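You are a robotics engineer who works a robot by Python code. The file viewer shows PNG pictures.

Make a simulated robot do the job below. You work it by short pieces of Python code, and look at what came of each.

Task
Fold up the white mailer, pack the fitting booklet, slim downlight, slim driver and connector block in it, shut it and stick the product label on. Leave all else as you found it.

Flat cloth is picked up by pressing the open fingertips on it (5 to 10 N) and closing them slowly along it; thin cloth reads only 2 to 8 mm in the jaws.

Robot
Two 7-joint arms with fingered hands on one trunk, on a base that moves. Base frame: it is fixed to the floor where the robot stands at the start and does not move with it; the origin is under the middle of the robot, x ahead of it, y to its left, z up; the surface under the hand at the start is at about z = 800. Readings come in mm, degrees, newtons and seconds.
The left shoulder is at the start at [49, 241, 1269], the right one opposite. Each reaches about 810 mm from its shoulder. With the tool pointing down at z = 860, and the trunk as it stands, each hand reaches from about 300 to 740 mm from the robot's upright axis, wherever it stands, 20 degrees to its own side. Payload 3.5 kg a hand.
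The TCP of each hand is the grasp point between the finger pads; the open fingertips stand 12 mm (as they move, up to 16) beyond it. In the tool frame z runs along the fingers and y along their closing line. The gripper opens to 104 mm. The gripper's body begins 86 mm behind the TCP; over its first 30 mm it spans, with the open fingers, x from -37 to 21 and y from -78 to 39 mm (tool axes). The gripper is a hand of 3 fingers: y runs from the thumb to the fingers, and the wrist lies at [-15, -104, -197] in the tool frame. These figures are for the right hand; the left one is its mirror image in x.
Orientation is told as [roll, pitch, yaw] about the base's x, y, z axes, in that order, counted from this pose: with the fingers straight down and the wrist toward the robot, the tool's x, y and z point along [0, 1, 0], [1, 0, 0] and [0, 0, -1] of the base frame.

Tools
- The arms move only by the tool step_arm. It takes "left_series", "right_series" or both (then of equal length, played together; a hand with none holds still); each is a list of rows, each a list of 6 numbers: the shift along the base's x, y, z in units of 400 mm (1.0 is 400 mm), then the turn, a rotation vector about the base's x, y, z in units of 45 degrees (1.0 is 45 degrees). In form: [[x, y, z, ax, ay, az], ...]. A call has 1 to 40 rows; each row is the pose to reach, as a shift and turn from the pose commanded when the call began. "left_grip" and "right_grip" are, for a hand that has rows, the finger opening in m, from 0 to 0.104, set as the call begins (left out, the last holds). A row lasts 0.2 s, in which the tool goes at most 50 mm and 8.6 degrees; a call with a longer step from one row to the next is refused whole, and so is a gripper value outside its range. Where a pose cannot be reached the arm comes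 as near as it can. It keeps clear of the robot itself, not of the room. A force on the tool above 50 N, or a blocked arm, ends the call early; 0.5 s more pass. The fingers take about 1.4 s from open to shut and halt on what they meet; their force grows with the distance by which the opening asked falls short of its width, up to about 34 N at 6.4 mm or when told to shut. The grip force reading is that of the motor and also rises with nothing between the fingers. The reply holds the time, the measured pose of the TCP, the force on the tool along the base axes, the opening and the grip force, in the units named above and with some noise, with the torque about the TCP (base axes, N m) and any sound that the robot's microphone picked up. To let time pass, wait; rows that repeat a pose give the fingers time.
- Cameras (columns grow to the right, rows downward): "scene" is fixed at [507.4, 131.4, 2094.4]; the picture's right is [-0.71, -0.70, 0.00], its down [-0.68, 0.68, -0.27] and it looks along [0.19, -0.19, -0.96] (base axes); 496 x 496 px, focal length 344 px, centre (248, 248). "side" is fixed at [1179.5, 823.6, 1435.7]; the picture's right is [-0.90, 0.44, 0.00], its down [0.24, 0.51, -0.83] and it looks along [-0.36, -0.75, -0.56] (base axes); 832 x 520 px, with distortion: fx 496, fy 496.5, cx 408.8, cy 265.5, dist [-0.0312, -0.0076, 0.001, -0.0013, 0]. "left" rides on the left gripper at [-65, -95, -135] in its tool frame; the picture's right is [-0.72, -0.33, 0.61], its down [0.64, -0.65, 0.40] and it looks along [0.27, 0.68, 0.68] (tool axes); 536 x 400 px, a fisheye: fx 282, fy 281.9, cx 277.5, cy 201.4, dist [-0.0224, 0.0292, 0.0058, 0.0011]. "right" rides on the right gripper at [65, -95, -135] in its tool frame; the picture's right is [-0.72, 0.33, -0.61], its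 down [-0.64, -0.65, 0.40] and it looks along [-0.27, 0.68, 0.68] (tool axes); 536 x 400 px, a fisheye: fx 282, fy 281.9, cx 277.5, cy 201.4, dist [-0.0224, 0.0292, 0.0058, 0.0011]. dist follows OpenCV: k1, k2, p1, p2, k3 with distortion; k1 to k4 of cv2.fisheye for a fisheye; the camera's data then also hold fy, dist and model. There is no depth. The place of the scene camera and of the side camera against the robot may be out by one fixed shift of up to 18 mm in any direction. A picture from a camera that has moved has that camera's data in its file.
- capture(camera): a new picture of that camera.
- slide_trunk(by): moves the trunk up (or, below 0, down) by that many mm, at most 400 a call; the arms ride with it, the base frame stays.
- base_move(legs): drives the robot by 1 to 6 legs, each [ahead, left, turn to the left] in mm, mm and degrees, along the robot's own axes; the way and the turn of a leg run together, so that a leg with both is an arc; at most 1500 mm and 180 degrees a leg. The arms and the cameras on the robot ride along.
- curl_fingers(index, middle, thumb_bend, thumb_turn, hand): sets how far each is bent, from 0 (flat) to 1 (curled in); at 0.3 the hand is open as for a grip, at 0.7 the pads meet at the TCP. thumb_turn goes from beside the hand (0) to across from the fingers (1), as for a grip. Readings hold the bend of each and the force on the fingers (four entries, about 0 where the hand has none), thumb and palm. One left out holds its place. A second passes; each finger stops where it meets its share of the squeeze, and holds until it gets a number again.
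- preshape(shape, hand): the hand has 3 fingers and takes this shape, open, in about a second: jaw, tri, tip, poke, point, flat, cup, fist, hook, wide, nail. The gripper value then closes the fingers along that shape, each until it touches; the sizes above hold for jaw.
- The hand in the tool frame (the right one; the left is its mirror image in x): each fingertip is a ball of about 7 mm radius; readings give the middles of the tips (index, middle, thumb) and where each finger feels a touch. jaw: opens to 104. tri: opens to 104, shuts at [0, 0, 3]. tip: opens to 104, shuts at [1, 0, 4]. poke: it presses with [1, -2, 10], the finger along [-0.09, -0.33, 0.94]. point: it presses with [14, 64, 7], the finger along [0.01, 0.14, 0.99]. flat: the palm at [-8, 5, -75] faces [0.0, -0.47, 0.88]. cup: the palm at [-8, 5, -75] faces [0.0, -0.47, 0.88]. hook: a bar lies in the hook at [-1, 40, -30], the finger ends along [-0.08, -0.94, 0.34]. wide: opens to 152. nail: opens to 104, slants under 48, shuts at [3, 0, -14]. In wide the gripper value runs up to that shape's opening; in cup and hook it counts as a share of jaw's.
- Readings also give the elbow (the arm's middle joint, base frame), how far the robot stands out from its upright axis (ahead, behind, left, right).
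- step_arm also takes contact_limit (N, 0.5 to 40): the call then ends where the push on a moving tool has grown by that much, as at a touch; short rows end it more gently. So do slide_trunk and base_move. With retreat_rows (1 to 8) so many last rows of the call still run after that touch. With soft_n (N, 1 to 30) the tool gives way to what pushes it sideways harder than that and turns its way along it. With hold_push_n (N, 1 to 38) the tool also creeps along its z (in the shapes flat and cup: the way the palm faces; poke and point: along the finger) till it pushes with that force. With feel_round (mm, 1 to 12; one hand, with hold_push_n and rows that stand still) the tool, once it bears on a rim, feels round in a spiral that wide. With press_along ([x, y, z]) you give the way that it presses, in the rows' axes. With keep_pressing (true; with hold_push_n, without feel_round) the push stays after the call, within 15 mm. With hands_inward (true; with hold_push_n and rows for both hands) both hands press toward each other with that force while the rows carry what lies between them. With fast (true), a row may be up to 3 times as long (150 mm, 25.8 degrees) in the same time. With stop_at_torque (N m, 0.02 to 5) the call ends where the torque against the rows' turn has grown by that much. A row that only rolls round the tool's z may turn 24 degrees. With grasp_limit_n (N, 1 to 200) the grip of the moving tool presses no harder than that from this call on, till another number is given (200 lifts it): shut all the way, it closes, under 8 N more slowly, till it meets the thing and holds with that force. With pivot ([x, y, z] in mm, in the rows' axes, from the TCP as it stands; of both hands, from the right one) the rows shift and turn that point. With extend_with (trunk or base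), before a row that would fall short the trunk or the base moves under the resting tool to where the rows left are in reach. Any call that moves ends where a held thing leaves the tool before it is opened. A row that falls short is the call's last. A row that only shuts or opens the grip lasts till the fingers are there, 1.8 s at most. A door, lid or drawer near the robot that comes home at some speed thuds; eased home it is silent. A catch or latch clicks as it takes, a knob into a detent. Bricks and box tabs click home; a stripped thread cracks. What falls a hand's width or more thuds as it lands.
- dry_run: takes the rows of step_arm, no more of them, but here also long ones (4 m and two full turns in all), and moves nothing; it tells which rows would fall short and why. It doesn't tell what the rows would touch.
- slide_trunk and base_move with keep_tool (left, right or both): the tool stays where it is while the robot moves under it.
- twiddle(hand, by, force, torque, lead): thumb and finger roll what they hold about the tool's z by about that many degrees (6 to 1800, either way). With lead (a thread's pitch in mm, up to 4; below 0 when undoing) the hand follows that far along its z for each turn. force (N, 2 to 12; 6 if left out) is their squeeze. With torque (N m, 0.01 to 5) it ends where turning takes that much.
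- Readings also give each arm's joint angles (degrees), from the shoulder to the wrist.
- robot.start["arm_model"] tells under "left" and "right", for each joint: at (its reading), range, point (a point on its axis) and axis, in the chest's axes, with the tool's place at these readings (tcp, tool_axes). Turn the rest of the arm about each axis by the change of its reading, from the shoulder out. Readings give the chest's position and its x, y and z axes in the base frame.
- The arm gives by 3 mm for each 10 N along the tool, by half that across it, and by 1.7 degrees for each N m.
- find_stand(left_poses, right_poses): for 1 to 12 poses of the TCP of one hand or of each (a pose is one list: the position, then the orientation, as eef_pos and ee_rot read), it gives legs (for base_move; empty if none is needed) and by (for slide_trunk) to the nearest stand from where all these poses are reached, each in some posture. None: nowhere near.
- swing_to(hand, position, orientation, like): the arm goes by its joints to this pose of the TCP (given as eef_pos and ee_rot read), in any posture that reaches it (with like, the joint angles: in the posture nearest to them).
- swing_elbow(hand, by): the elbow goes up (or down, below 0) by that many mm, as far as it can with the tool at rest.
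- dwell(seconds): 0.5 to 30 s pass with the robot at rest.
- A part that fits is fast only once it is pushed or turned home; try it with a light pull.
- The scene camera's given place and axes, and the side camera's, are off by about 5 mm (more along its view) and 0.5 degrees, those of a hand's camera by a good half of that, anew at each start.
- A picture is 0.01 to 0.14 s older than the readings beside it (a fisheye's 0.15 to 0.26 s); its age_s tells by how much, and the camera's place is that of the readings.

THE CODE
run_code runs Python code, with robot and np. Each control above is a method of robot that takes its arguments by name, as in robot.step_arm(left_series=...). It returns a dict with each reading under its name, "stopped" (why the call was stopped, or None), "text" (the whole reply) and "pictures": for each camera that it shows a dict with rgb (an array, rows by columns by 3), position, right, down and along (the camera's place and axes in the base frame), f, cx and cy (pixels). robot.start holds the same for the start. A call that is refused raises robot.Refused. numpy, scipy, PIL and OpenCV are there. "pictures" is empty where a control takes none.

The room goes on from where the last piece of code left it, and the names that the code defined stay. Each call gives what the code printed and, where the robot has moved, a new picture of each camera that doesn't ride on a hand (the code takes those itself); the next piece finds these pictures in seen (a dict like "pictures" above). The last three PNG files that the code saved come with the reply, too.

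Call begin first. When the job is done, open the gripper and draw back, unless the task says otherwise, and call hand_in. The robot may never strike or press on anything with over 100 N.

Request:
begin()

```text
The code runs in /workdir/runs/start0.
time: 0.0
left_eef_pos: [395.2, 111.5, 998.1]
left_ee_rot: [0.0, 0.0, 0.0]
left_ft_force: [0.0, -0.1, 0.3]
left_wrist_torque: [-0.01, 0.02, 0.01]
left_grip_width: 103.6
left_gripper_force: 0.0
left_shape: jaw
left_bend: [0.3, 0.3, 0.3, 0.97]
left_finger forces: [0.0, 0.1, 0.1, 0.1, 0.0, 0.0]
left_fingertips: [[-6.0, 58.5, 2.9], [10.3, 58.4, 4.0], [-0.3, -59.6, 1.6]]
left_joint angles: [20.1, 4.3, -30.3, 134.9, -7.9, -113.8, 26.6]
left_elbow: [154.1, 249.9, 981.1]
right_eef_pos: [445.4, -265.0, 1030.5]
right_ee_rot: [0.0, 0.0, 0.0]
right_ft_force: [0.2, 0.2, 0.5]
right_wrist_torque: [0.0, 0.01, -0.02]
right_grip_width: 103.5
right_gripper_force: 0.1
right_shape: jaw
right_bend: [0.3, 0.3, 0.3, 0.97]
right_finger forces: [0.0, 0.0, 0.0, 0.0, 0.1, 0.1]
right_fingertips: [[5.7, 57.7, 3.1], [-11.2, 58.8, 4.2], [0.4, -59.4, 2.0]]
right_joint angles: [24.9, 26.3, -5.9, 130.5, 24.3, -107.8, 22.1]
right_elbow: [169.5, -370.8, 1024.5]
trunk travel left (down, up): [-365.0, 389.0]
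robot x, y, heading: [2.4, 1.4, -0.2]
stands out: [520.0, 240.0, 318.0, 439.0]
chest position: [30.0, 0.2, 1271.0]
chest axes: [[0.9967, 0.0, -0.0814], [0.0, 1.0, 0.0], [0.0814, 0.0, 0.9967]]
at 0 s; pictures: scene, side
```

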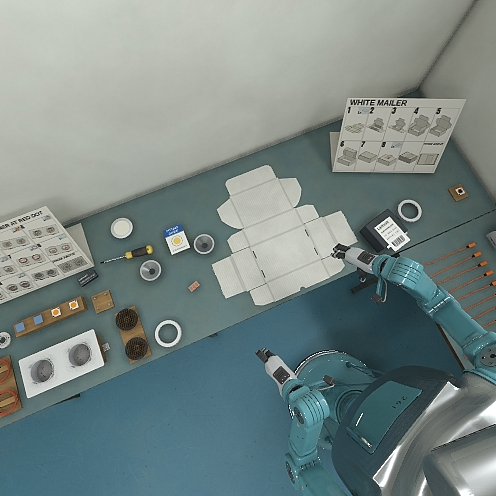

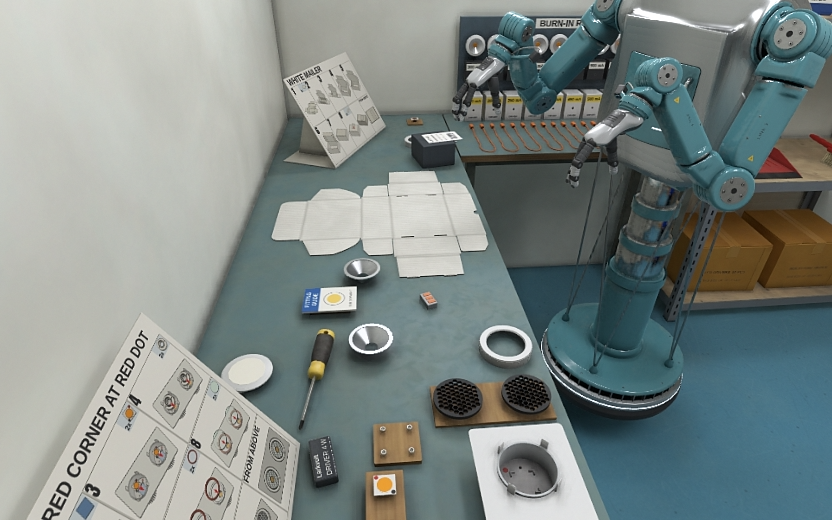

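```python
from PIL import Image
import cv2, os
print(robot.start.keys())
for k,v in robot.start.items():
    if k not in ('pictures','text','arm_model'): print(k,v)
print(robot.start['arm_model'])
P=robot.start['pictures']
for k in P:
    print(k,{a:(b if a!='rgb' else b.shape) for a,b in P[k].items()})
def save(rgb,name,scale=1,box=None):
    im=Image.fromarray(np.asarray(rgb).astype(np.uint8))
    if box: im=im.crop(box)
    if scale!=1: im=im.resize((int(im.width*scale),int(im.height*scale)),Image.LANCZOS)
    im.save(name)
save(P['scene']['rgb'],'a.png',5,(320,85,480,185))
save(P['side']['rgb'],'b.png',3,(220,40,560,330))
r=robot.capture(camera='right')
print({a:(b if a!='rgb' else b.shape) for a,b in r['pictures']['right'].items()})
save(r['pictures']['right']['rgb'],'c.png',2)
```

```text
dict_keys(['stopped', 'text', 'time', 'left_eef_pos', 'left_ee_rot', 'left_ft_force', 'left_wrist_torque', 'left_grip_width', 'left_gripper_force', 'left_shape', 'left_bend', 'left_finger forces', 'left_fingertips', 'left_joint angles', 'left_elbow', 'right_eef_pos', 'right_ee_rot', 'right_ft_force', 'right_wrist_torque', 'right_grip_width', 'right_gripper_force', 'right_shape', 'right_bend', 'right_finger forces', 'right_fingertips', 'right_joint angles', 'right_elbow', 'trunk travel left (down, up)', 'robot x, y, heading', 'stands out', 'chest position', 'chest axes', 'pictures', 'arm_model'])
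stopped None
time 0.0
left_eef_pos [395.2, 111.5, 998.1]
left_ee_rot [0.0, 0.0, 0.0]
left_ft_force [0.0, -0.1, 0.3]
left_wrist_torque [-0.01, 0.02, 0.01]
left_grip_width 103.6
left_gripper_force 0.0
left_shape jaw
left_bend [0.3, 0.3, 0.3, 0.97]
left_finger forces [0.0, 0.1, 0.1, 0.1, 0.0, 0.0]
left_fingertips [[-6.0, 58.5, 2.9], [10.3, 58.4, 4.0], [-0.3, -59.6, 1.6]]
left_joint angles [20.1, 4.3, -30.3, 134.9, -7.9, -113.8, 26.6]
left_elbow [154.1, 249.9, 981.1]
right_eef_pos [445.4, -265.0, 1030.5]
right_ee_rot [0.0, 0.0, 0.0]
right_ft_force [0.2, 0.2, 0.5]
right_wrist_torque [0.0, 0.01, -0.02]
right_grip_width 103.5
right_gripper_force 0.1
right_shape jaw
right_bend [0.3, 0.3, 0.3, 0.97]
right_finger forces [0.0, 0.0, 0.0, 0.0, 0.1, 0.1]
right_fingertips [[5.7, 57.7, 3.1], [-11.2, 58.8, 4.2], [0.4, -59.4, 2.0]]
right_joint angles [24.9, 26.3, -5.9, 130.5, 24.3, -107.8, 22.1]
right_elbow [169.5, -370.8, 1024.5]
trunk travel left (down, up) [-365.0, 389.0]
robot x, y, heading [2.4, 1.4, -0.2]
stands out [520.0, 240.0, 318.0, 439.0]
chest position [30.0, 0.2, 1271.0]
chest axes [[0.9967, 0.0, -0.0814], [0.0, 1.0, 0.0], [0.0814, 0.0, 0.9967]]
{'left': {'at': [20.09, 4.29, -30.29, 134.87, -7.88, -113.85, 26.57], 'range': [[-66.0, 170.0], [-23.0, 147.0], [-147.0, 147.0], [2.0, 144.0], [-164.0, 164.0], [-115.0, 115.0], [-172.0, 172.0]], 'point': [[20.0, 173.5, 0.0], [20.0, 240.5, 0.0], [51.0, 247.3, -84.7], [147.0, 248.6, -274.9], [201.2, 203.5, -213.4], [265.9, 126.0, -53.2], [302.5, 126.0, -94.3]], 'axis': [[0.0, -1.0, 0.0], [0.9391, 0.0, 0.3435], [-0.3425, -0.0748, 0.9365], [-0.4515, -0.8611, -0.2339], [-0.3422, 0.4092, -0.8458], [-0.3343, -0.8943, -0.2974], [-0.6648, 0.0, 0.747]], 'slides': [False, False, False, False, False, False, False], 'tcp': [386.1, 110.9, -241.3],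 'tool_axes': [[0.0001, 1.0, 0.0], [0.9967, -0.0001, 0.0813], [0.0813, 0.0, -0.9967]]}, 'right': {'at': [24.9, 26.3, -5.9, 130.5, 24.34, -107.82, 22.05], 'range': [[-66.0, 170.0], [-23.0, 147.0], [-147.0, 147.0], [2.0, 144.0], [-164.0, 164.0], [-115.0, 115.0], [-172.0, 172.0]], 'point': [[20.0, -173.5, 0.0], [20.0, -240.5, 0.0], [54.2, -280.6, -73.6], [160.3, -371.5, -234.4], [226.3, -347.6, -172.5], [312.6, -279.9, -18.2], [349.1, -279.9, -59.3]], 'axis': [[0.0, -1.0, 0.0], [-0.9071, 0.0, -0.421], [0.3774, -0.4431, -0.8132], [-0.0924, -0.8917, 0.4431], [0.4556, 0.3578, 0.8151], [0.2808, -0.9267, 0.2498], [0.6647, 0.0, -0.7471]], 'slides': [False, False, False, False, False, False, False], 'tcp': [432.7, -264.8, -206.3], 'tool_axes': [[-0.0003, 1.0, -0.0003], [0.9967, 0.0004, 0.0813], [0.0813, -0.0003, -0.9967]]}}
scene {'position': array([ 507.4,  131.4, 2094.4]), 'right': array([-0.7096, -0.7047,  0.    ]), 'down': array([-0.6784,  0.6831, -0.2703]), 'along': array([ 0.1904, -0.1918, -0.9628]), 'f': 343.8, 'cx': 248.0, 'cy': 248.0, 'age_s': 0.05, 'rgb': (496, 496, 3)}
right {'position': array([ 348.4, -201.9, 1163.1]), 'right': array([ 0.326 , -0.7198,  0.6129]), 'down': array([-0.652 , -0.6406, -0.4056]), 'along': array([ 0.6845, -0.2674, -0.6782]), 'f': 282.0, 'cx': 277.5, 'cy': 201.4, 'fy': 281.9, 'dist': array([-0.0224,  0.0292,  0.0058,  0.0011]), 'model': 'fisheye', 'age_s': 0.258, 'rgb': (400, 536, 3)}
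left {'position': array([ 300.7,   46.5, 1131.9]), 'right': array([-0.3257, -0.7201, -0.6127]), 'down': array([-0.6532,  0.6399, -0.4049]), 'along': array([ 0.6836,  0.2683, -0.6788]), 'f': 282.0, 'cx': 277.5, 'cy': 201.4, 'fy': 281.9, 'dist': array([-0.0224,  0.0292,  0.0058,  0.0011]), 'model': 'fisheye', 'age_s': 0.198, 'rgb': (400, 536, 3)}
side {'position': array([1179.5,  823.6, 1435.7]), 'right': array([-0.9002,  0.4355,  0.    ]), 'down': array([ 0.2443,  0.5051, -0.8277]), 'along': array([-0.3605, -0.7451, -0.5611]), 'f': 496.0, 'cx': 408.8, 'cy': 265.5, 'fy': 496.5, 'dist': array([-0.0312, -0.0076,  0.001 , -0.0013,  0.    ]), 'model': 'radial', 'age_s': 0.04, 'rgb': (520, 832, 3)}
{'position': array([ 348.4, -201.9, 1163.1]), 'right': array([ 0.326 , -0.7198,  0.6129]), 'down': array([-0.652 , -0.6406, -0.4056]), 'along': array([ 0.6845, -0.2674, -0.6782]), 'f': 282.0, 'cx': 277.5, 'cy': 201.4, 'fy': 281.9, 'dist': array([-0.0224,  0.0292,  0.0058,  0.0011]), 'model': 'fisheye', 'age_s': 0.258, 'rgb': (400, 536, 3)}
at 0 s; pictures: a.png, b.png, c.png
```

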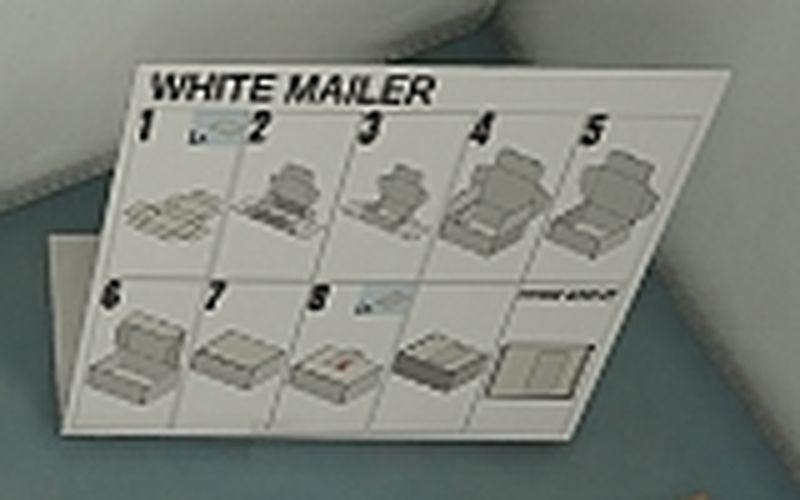

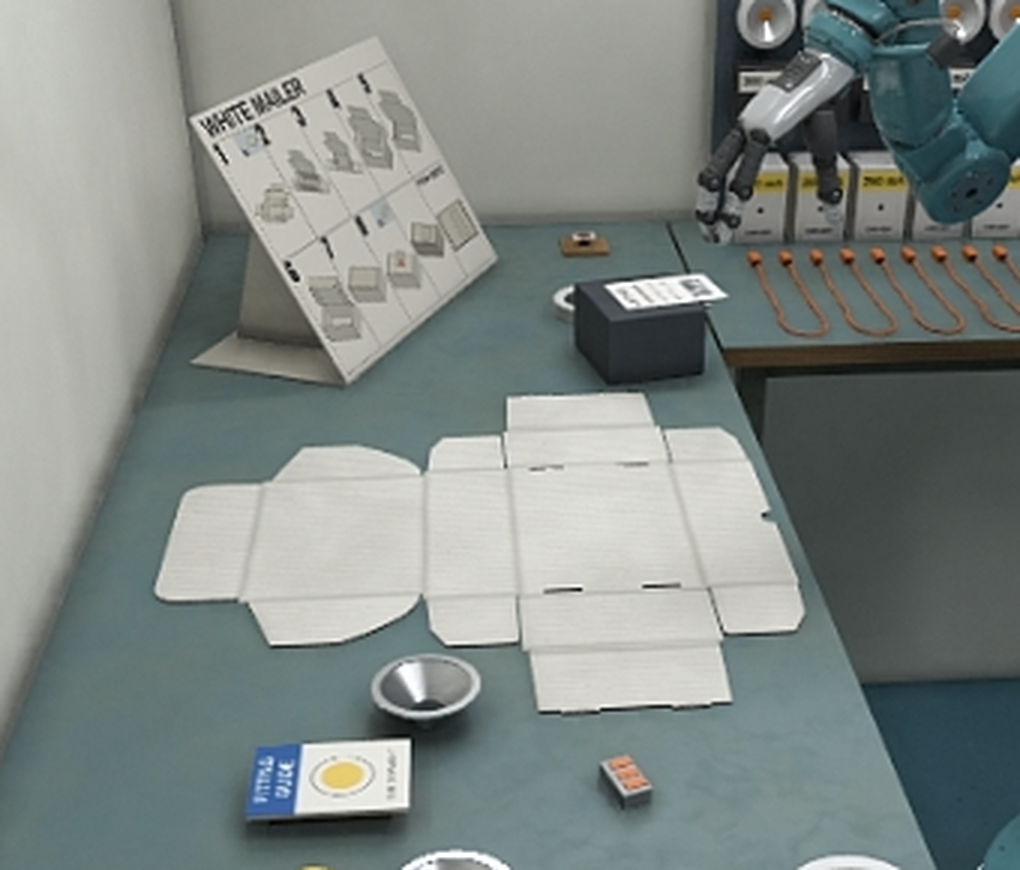

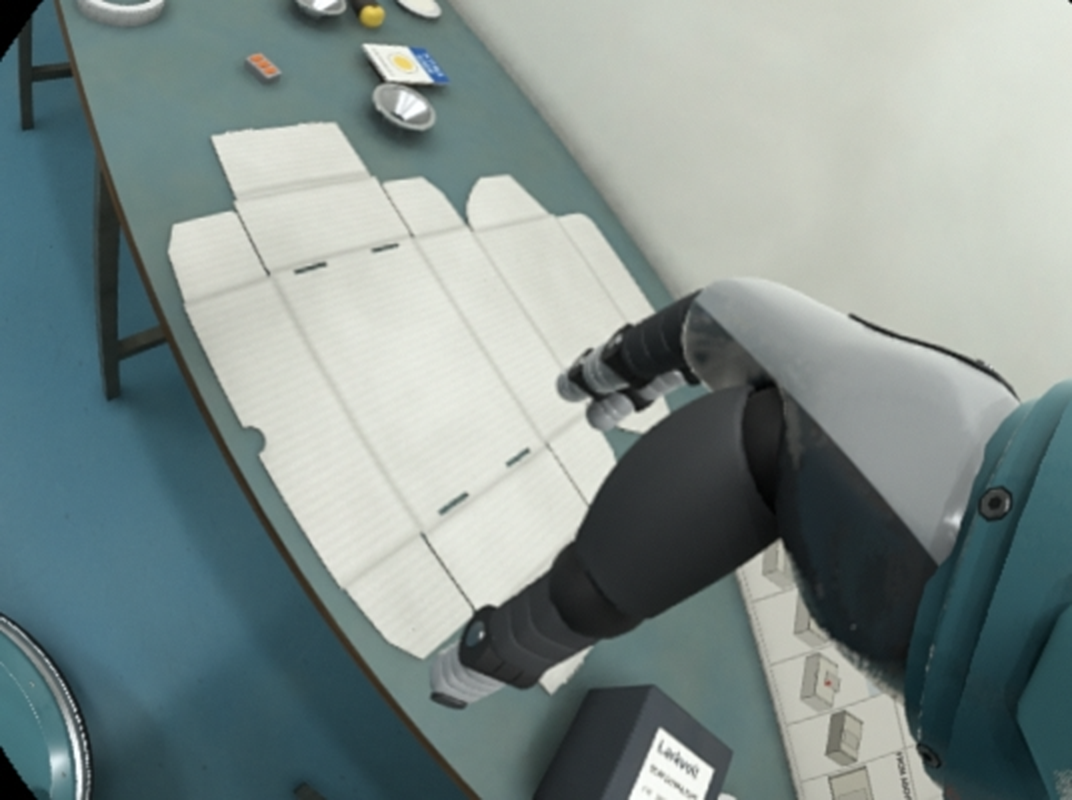

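```python
from scipy.spatial.transform import Rotation as Rot
def proj(c,X):
    X=np.asarray(X,float); d=X-np.asarray(c['position'])
    x=d@c['right']; y=d@c['down']; z=d@c['along']
    fx=c['f']; fy=c.get('fy',fx); m=c.get('model')
    if m=='fisheye':
        r=np.hypot(x,y); th=np.arctan2(r,z); k=c['dist']
        td=th*(1+k[0]*th**2+k[1]*th**4+k[2]*th**6+k[3]*th**8)
        s=td/np.maximum(r,1e-9); u=x*s; v=y*s
        bad=th>1.45
    else:
        a=x/z; b=y/z; bad=z<=0
        if m=='radial':
            k1,k2,p1,p2,k3=c['dist']; r2=a*a+b*b
            g=1+k1*r2+k2*r2**2+k3*r2**3
            u=a*g+2*p1*a*b+p2*(r2+2*a*a); v=b*g+p1*(r2+2*b*b)+2*p2*a*b
            bad=bad|(r2>2)
        else: u,v=a,b
    U=np.stack([fx*u+c['cx'],fy*v+c['cy']],-1)
    U=np.where(np.asarray(bad)[...,None],-1e4,U)
    return U
def ray(c,uv):
    uv=np.asarray(uv,float); fx=c['f']; fy=c.get('fy',fx); m=c.get('model')
    u=(uv[0]-c['cx'])/fx; v=(uv[1]-c['cy'])/fy
    if m=='fisheye':
        td=np.hypot(u,v); th=td; k=c['dist']
        for i in range(30):
            f=th*(1+k[0]*th**2+k[1]*th**4+k[2]*th**6+k[3]*th**8)-td
            df=1+3*k[0]*th**2+5*k[1]*th**4+7*k[2]*th**6+9*k[3]*th**8
            th-=f/df
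        s=np.sin(th)/max(td,1e-9); d=np.array([u*s,v*s,np.cos(th)])
    elif m=='radial':
        k1,k2,p1,p2,k3=c['dist']; a,b=u,v
        for i in range(30):
            r2=a*a+b*b; g=1+k1*r2+k2*r2**2+k3*r2**3
            a,b=(u-2*p1*a*b-p2*(r2+2*a*a))/g,(v-p1*(r2+2*b*b)-2*p2*a*b)/g
        d=np.array([a,b,1.])
    else: d=np.array([u,v,1.])
    D=d[0]*np.asarray(c['right'])+d[1]*np.asarray(c['down'])+d[2]*np.asarray(c['along'])
    return D/np.linalg.norm(D)
def hit(c,uv,z=800):
    D=ray(c,uv); p=np.asarray(c['position']); return p+D*(z-p[2])/D[2]
def tri(obs):
    A=np.zeros((3,3)); b=np.zeros(3)
    for c,uv in obs:
        D=ray(c,uv); M=np.eye(3)-np.outer(D,D); A+=M; b+=M@np.asarray(c['position'])
    X=np.linalg.solve(A,b)
    return X,[float(np.linalg.norm(np.cross(X-c['position'],ray(c,uv)))) for c,uv in obs]
def plane_view(c,o,ex,ey,w,h,s):
    # pixel (i,j) -> o+ex*i/s+ey*j/s
    I,J=np.meshgrid(np.arange(int(w*s))/s,np.arange(int(h*s))/s)
    X=np.asarray(o)+I[...,None]*np.asarray(ex)+J[...,None]*np.asarray(ey)
    U=proj(c,X).astype(np.float32)
    return cv2.remap(np.ascontiguousarray(c['rgb']).astype(np.uint8),U[...,0],U[...,1],cv2.INTER_CUBIC)
S=P['scene'];D_=P['side']
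for uv in [(0,425),(100,385),(250,320),(350,273)]: print(hit(S,uv))
for uv in [(458,155),(520,310),(600,505)]: print(hit(D_,uv))
for n,c in (('a',S),('b',D_),('c',P['right'])):
    im=plane_view(c,[1300,900,800],[0,-1,0],[-1,0,0],1700,1300,0.7)
    save(im,n+'.png')
```

```text
[922.0532651  916.31237971 800.        ]
[780.10590202 595.4300772  800.        ]
[563.521652    64.30362576 800.        ]
[ 415.88794149 -331.31209196  800.        ]
[ 327.15312268 -552.13742421  800.        ]
[638.33452089 221.45376179 800.        ]
[788.81741115 607.66751485 800.        ]
at 0 s; pictures: a.png, b.png, c.png
```

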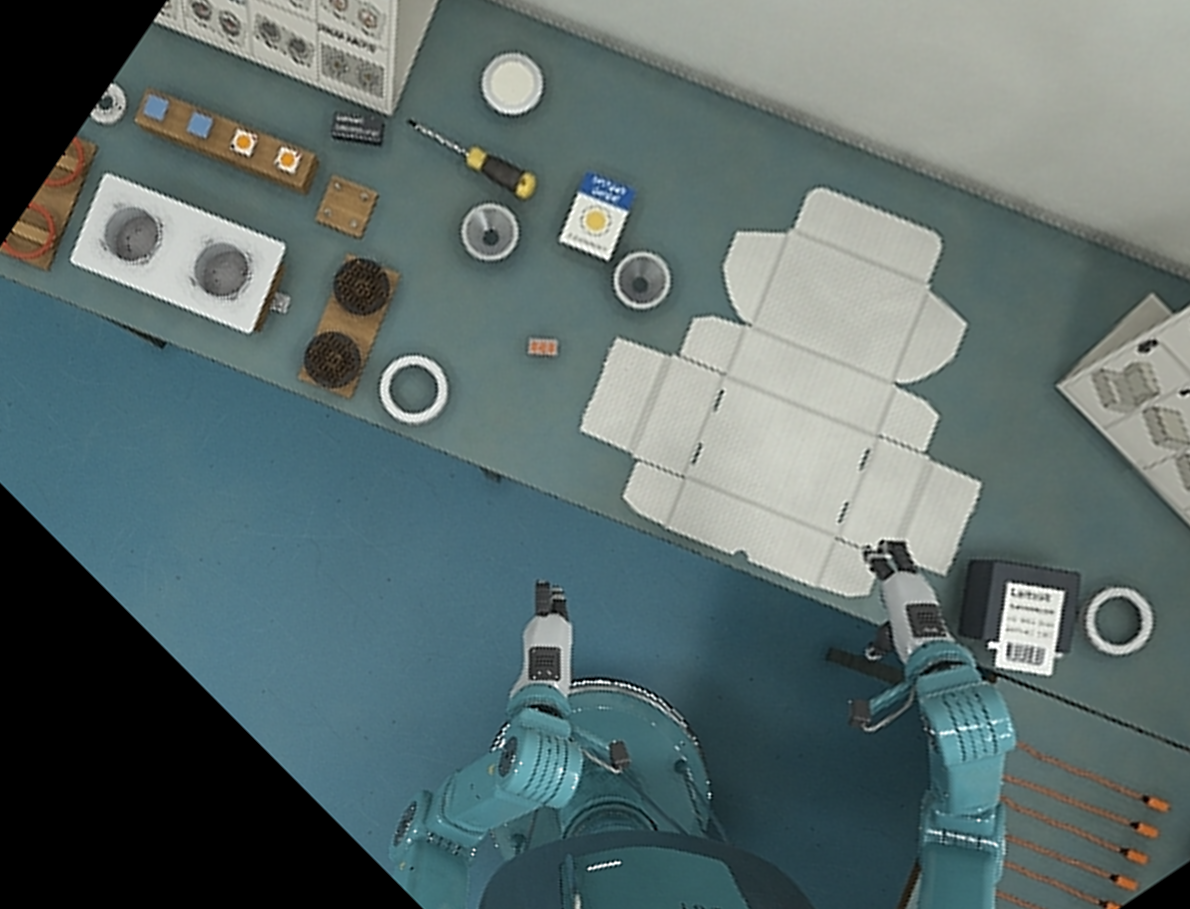

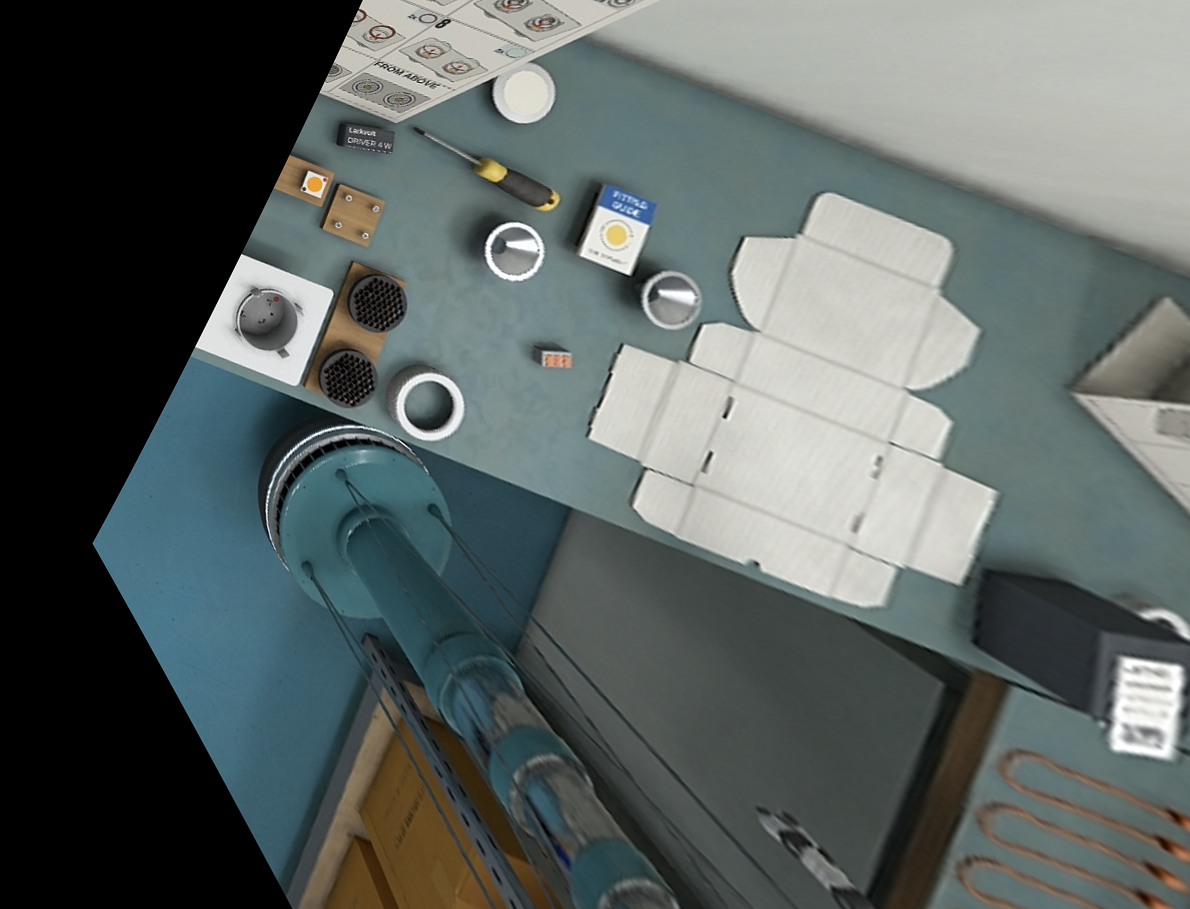

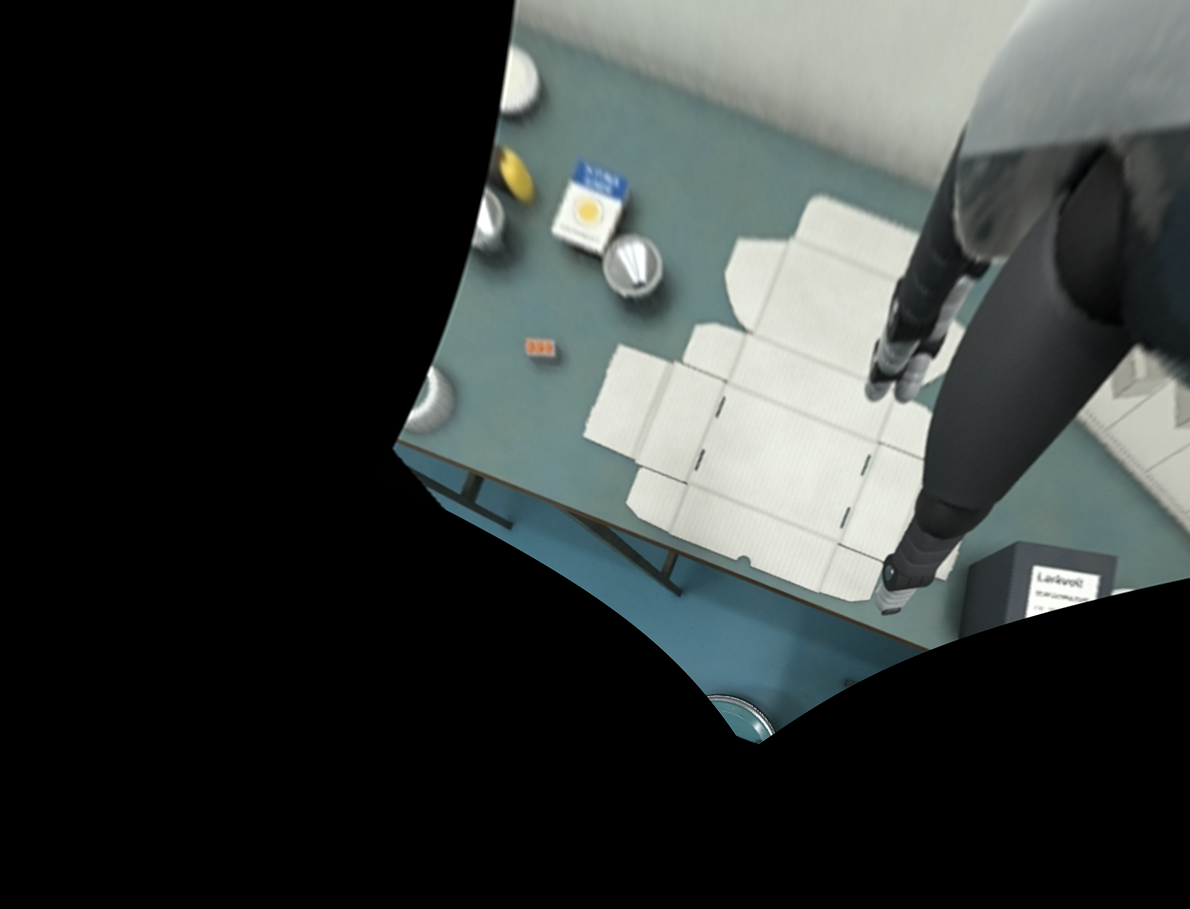

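```python
R0=np.array([[0,1,0],[1,0,0],[0,0,-1.]]).T
def Rrpy(rpy): return Rot.from_euler('xyz',rpy,degrees=True).as_matrix()@R0
def rpyR(R): return Rot.from_matrix(R@R0.T).as_euler('xyz',degrees=True)
def Rz(a): return Rot.from_euler('z',a,degrees=True).as_matrix()
def Ry(a): return Rot.from_euler('y',a,degrees=True).as_matrix()
def Rx(a): return Rot.from_euler('x',a,degrees=True).as_matrix()
last=dict(robot.start)
CMD={}
def meas(h): return np.array(last[h+'_eef_pos'],float),Rrpy(last[h+'_ee_rot'])
def sync(h=None):
    for k in ([h] if h else ['left','right']): CMD[k]=meas(k)
sync()
def upd(r):
    for k,v in r.items():
        if k!='pictures': last[k]=v
    return r
def interp(p0,Ra,p1,Rb,n):
    rv=Rot.from_matrix(Rb@Ra.T).as_rotvec()
    return [(p0+(p1-p0)*t,Rot.from_rotvec(rv*t).as_matrix()@Ra) for t in np.arange(1,n+1)/n]
def nsteps(p0,Ra,p1,Rb,step,ang):
    a=np.degrees(np.linalg.norm(Rot.from_matrix(Rb@Ra.T).as_rotvec()))
    return max(1,int(np.ceil(max(np.linalg.norm(p1-p0)/step,a/ang))))
def rows_of(h,poses):
    p0,Ra=CMD[h]
    return [list(map(float,np.r_[(p-p0)/400,np.degrees(Rot.from_matrix(R@Ra.T).as_rotvec())/45])) for p,R in poses]
def cam(name):
    r=robot.capture(camera=name); return r['pictures'][name]
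p0,Ra=CMD['right']
Rb=Rrpy([0,-20,-45]); p1=np.array([430,-400,1060.])
ps=interp(p0,Ra,p1,Rb,nsteps(p0,Ra,p1,Rb,25,5))
print(robot.dry_run(right_series=rows_of('right',ps))['text'])
r=upd(robot.step_arm(right_series=rows_of('right',ps)))
print(r['text']); sync()
c=cam('right'); save(c['rgb'],'a.png',2)
```

```text
every row is in reach
right fingertips at the last pose, as now bent (base frame): [[472.0, -435.0, 1076.0], [461.0, -448.0, 1076.0], [390.0, -361.0, 1037.0]]
time: 2.5
left_eef_pos: [395.2, 111.6, 998.2]
left_ee_rot: [0.0, 0.0, 0.0]
left_ft_force: [0.0, 0.2, 1.3]
left_wrist_torque: [-0.01, -0.02, 0.0]
left_grip_width: 103.6
left_gripper_force: 0.0
left_shape: jaw
left_bend: [0.3, 0.3, 0.3, 0.97]
left_finger forces: [0.0, 0.0, 0.1, 0.0, 0.1, 0.1]
left_fingertips: [[-6.0, 58.5, 2.9], [10.3, 58.4, 4.0], [-0.3, -59.6, 1.6]]
left_joint angles: [20.1, 4.3, -30.3, 134.9, -7.9, -113.9, 26.6]
left_elbow: [154.1, 249.9, 981.1]
right_eef_pos: [429.1, -399.4, 1059.0]
right_ee_rot: [0.1, -20.1, -45.1]
right_ft_force: [0.9, -0.3, 0.9]
right_wrist_torque: [-0.03, 0.01, 0.01]
right_grip_width: 103.5
right_gripper_force: 0.0
right_shape: jaw
right_bend: [0.3, 0.3, 0.3, 0.97]
right_finger forces: [0.0, 0.1, 0.1, 0.0, 0.0, 0.1]
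right_fingertips: [[5.7, 57.7, 3.1], [-11.2, 58.8, 4.2], [0.4, -59.4, 2.0]]
right_joint angles: [14.5, 29.5, -1.2, 137.7, -13.0, -107.3, 43.6]
right_elbow: [124.2, -387.3, 1015.4]
right joints allow a turn about the tool's z of: [120.0, -270.0]
trunk travel left (down, up): [-365.0, 389.0]
robot x, y, heading: [2.4, 1.4, -0.2]
stands out: [484.0, 240.0, 318.0, 461.0]
chest position: [29.9, 0.2, 1271.0]
chest axes: [[0.9967, 0.0, -0.0813], [0.0, 1.0, 0.0], [0.0813, 0.0, 0.9967]]
at 3 s; pictures: scene, side, a.png
```

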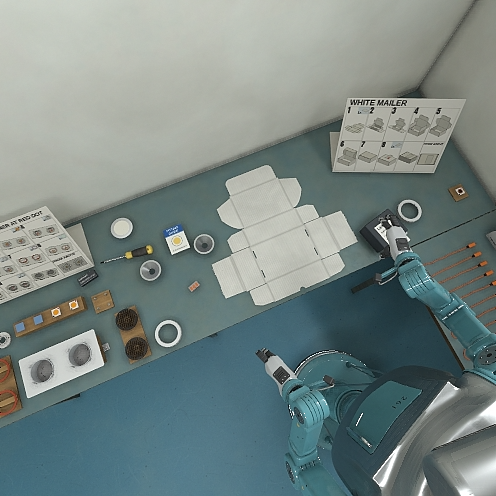

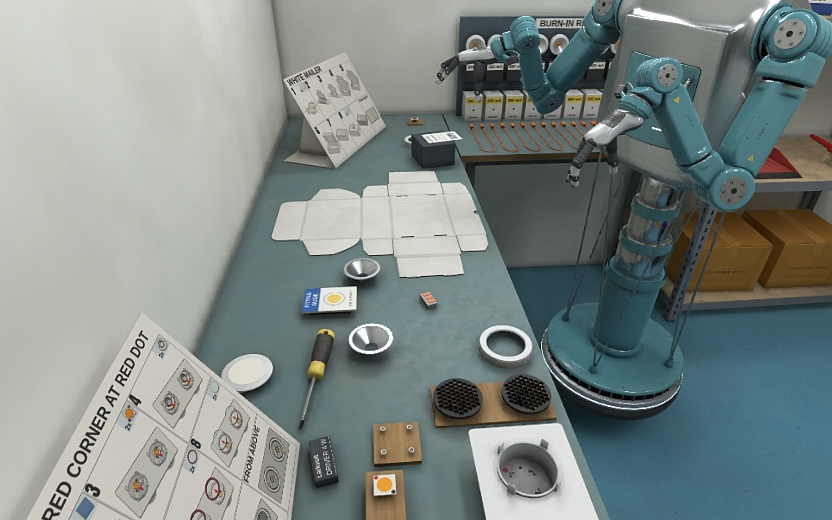

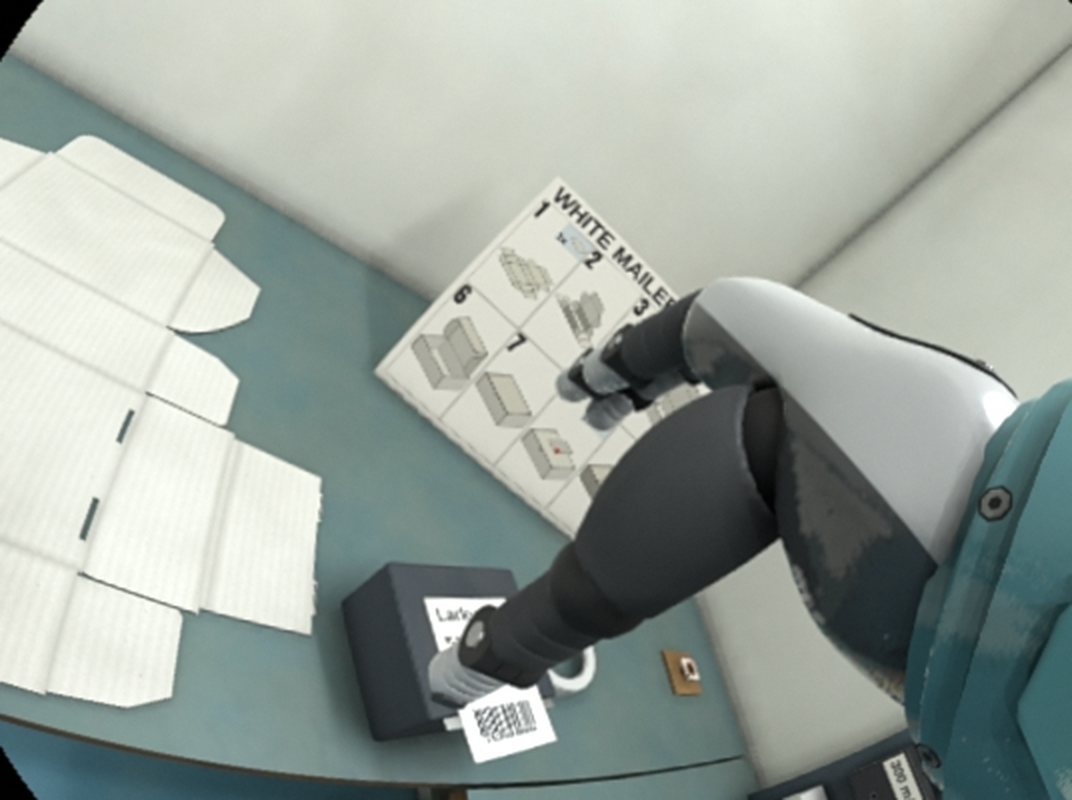

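```python
S=seen['scene'];D_=seen['side']
TL,e=tri([(S,(347.5,98)),(D_,(283.5,79.5)),(c,(280,88))]);print(TL,e)
TR,e=tri([(S,(466,99)),(D_,(345.5,52.5))]);print(TR,e)
BL,e=tri([(S,(332.5,171.5)),(D_,(335.5,167.5)),(c,(187,186))]);print(BL,e)
BR,e=tri([(S,(434,172.5)),(D_,(385.5,126))]);print(BR,e)
def go(h,p,R=None,step=25,ang=5,grip=None,hold=0,**kw):
    p0,Ra=CMD[h]; p=np.array(p,float); R=Ra if R is None else R
    ps=interp(p0,Ra,p,R,nsteps(p0,Ra,p,R,step,ang))+[(p,R)]*hold
    return run({h:ps},grip={h:grip} if grip is not None else None,**kw)
def brief(hs=('left','right')):
    for h in hs:
        print(' ',h,last[h+'_eef_pos'],last[h+'_ee_rot'],'F',last[h+'_ft_force'],'w',last[h+'_grip_width'],'ff',last[h+'_finger forces'])
KNOWN=('time:','left_','right_','trunk travel','robot x','stands out','chest ','left joints allow','right joints allow')
def extra(r):
    t=[l for l in r['text'].split('\n') if not l.startswith(KNOWN)]
    if t: print('  >>',' | '.join(t))
def run(d,grip=None,quiet=False,**kw):
    n=max(len(v) for v in d.values())
    d={h:list(v)+[v[-1]]*(n-len(v)) for h,v in d.items()}
    for i in range(0,n,40):
        a=dict(kw)
        for h,v in d.items():
            a[h+'_series']=rows_of(h,v[i:i+40])
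            if grip and grip.get(h) is not None and i==0: a[h+'_grip']=grip[h]/1000
        r=upd(robot.step_arm(**a)); extra(r)
        for h,v in d.items():
            tgt=v[i:i+40][-1]
            if r['stopped'] or 'hold_push_n' in kw or 'soft_n' in kw or np.linalg.norm(meas(h)[0]-tgt[0])>10: sync(h)
            else: CMD[h]=tgt
        if r['stopped']: print('STOPPED',r['stopped']); break
    if not quiet: brief(list(d))
    return r
```

```text
[ 847.3376437  -721.56739381 1065.94882916] [7.3511017933438305, 2.75638711015182, 6.696720446008241]
[  550.39210017 -1001.02834955  1071.04113029] [1.5403990450989695, 1.5403990450987977]
[ 743.21956066 -612.31719612  804.57152499] [5.297709741278213, 3.5150456391050104, 4.64752030377875]
[ 445.67272507 -893.89620419  814.86128117] [1.6615853388458026, 1.6615853388456887]
at 3 s; pictures: none, as the robot has not moved
```

```python
go('right',[440,-660,1030],Rrpy([0,0,-80]))
c=cam('right'); save(c['rgb'],'a.png',2)
ex=(TR-TL)/np.linalg.norm(TR-TL); ey=(BL-TL); ey-=ex*(ex@ey); ey/=np.linalg.norm(ey)
save(plane_view(c,TL-ex*15-ey*15,ex,ey,440,340,3.2),'b.png')
```

```text
right [439.2, -659.1, 1032.9] [0.0, 0.4, -79.9] F [-0.2, -0.3, 0.1] w 103.5 ff [0.1, 0.2, 0.0, 0.1, 0.0, 0.1]
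at 5 s; pictures: scene, side, a.png, b.png
```

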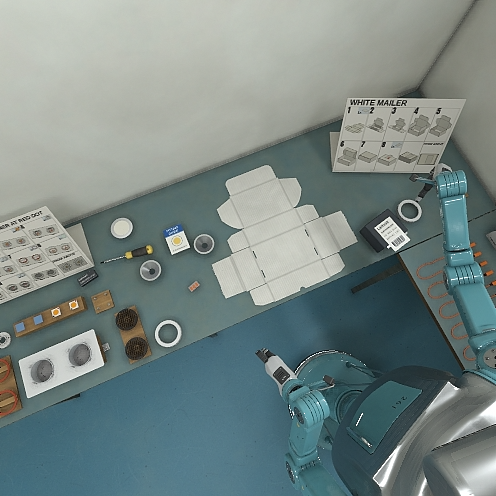

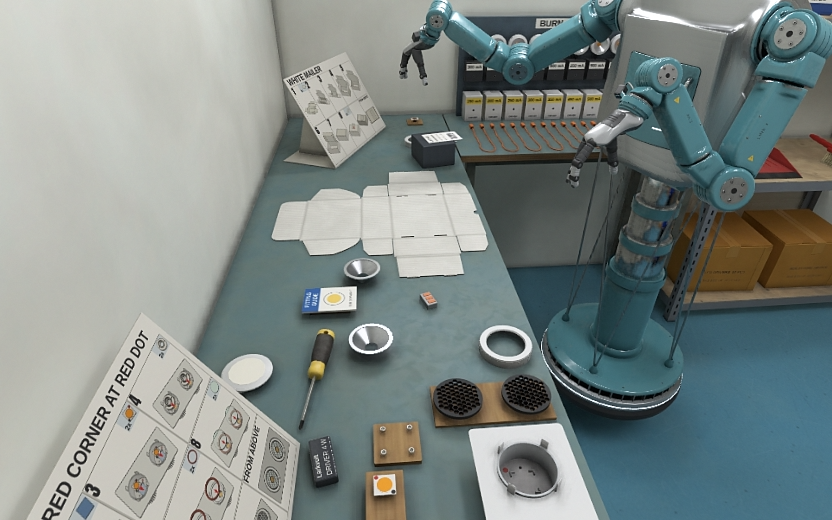

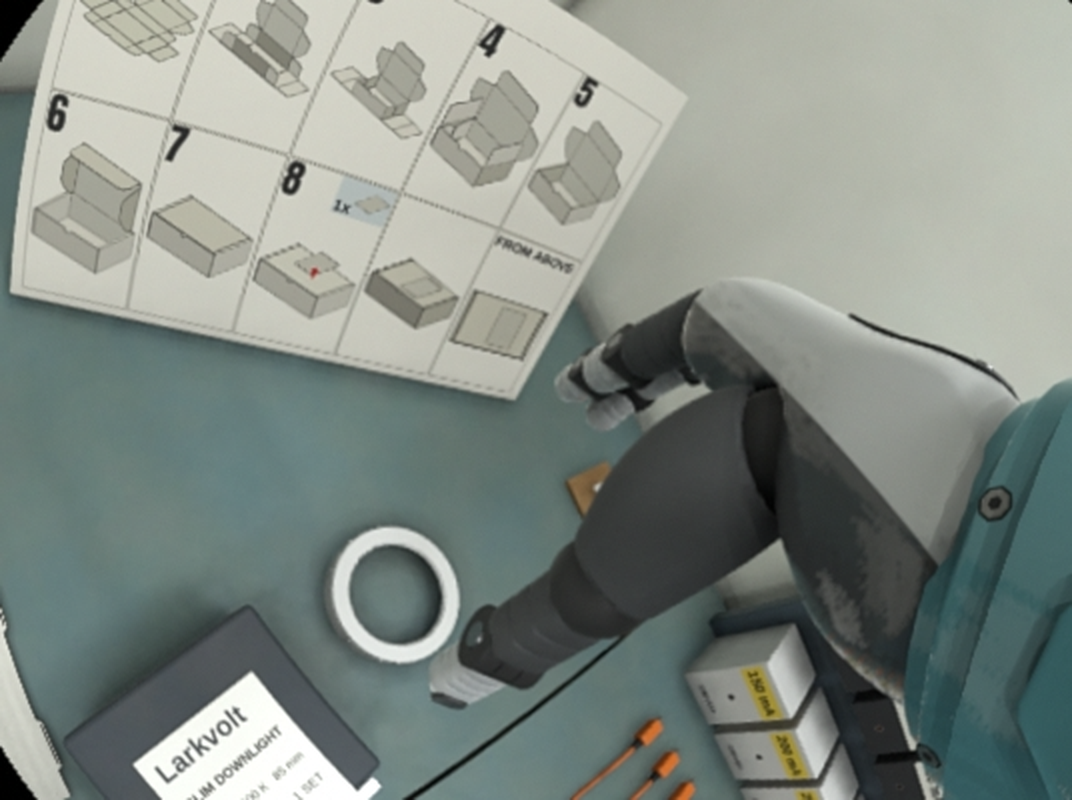

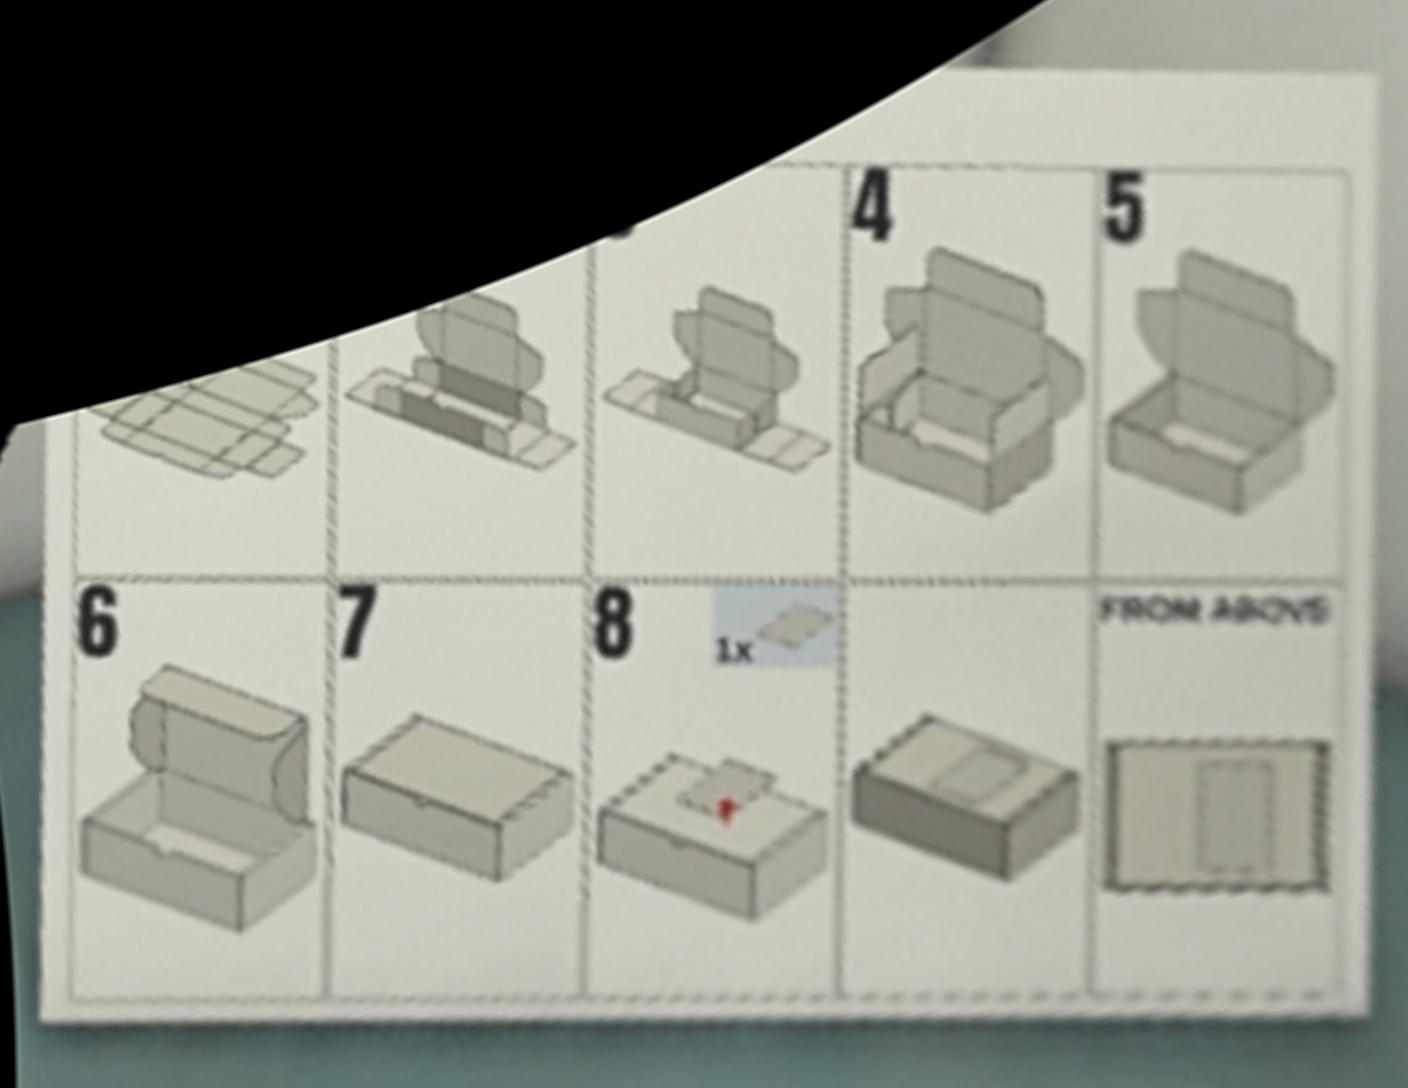

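```python
cardA=c
go('right',[520,-660,1090],Rrpy([0,-15,-68]))
c=cam('right'); save(c['rgb'],'a.png',2)
save(plane_view(c,TL-ex*15-ey*15,ex,ey,440,340,3.2),'b.png')
save(plane_view(cardA,TL+ex*220+ey*170,ex,ey,200,130,7),'c.png')
```

```text
right [520.2, -658.5, 1092.6] [-0.4, -14.8, -67.9] F [0.3, -0.2, -0.2] w 103.5 ff [0.1, 0.1, 0.1, 0.0, 0.0, 0.1]
at 7 s; pictures: scene, side, a.png, b.png, c.png
```

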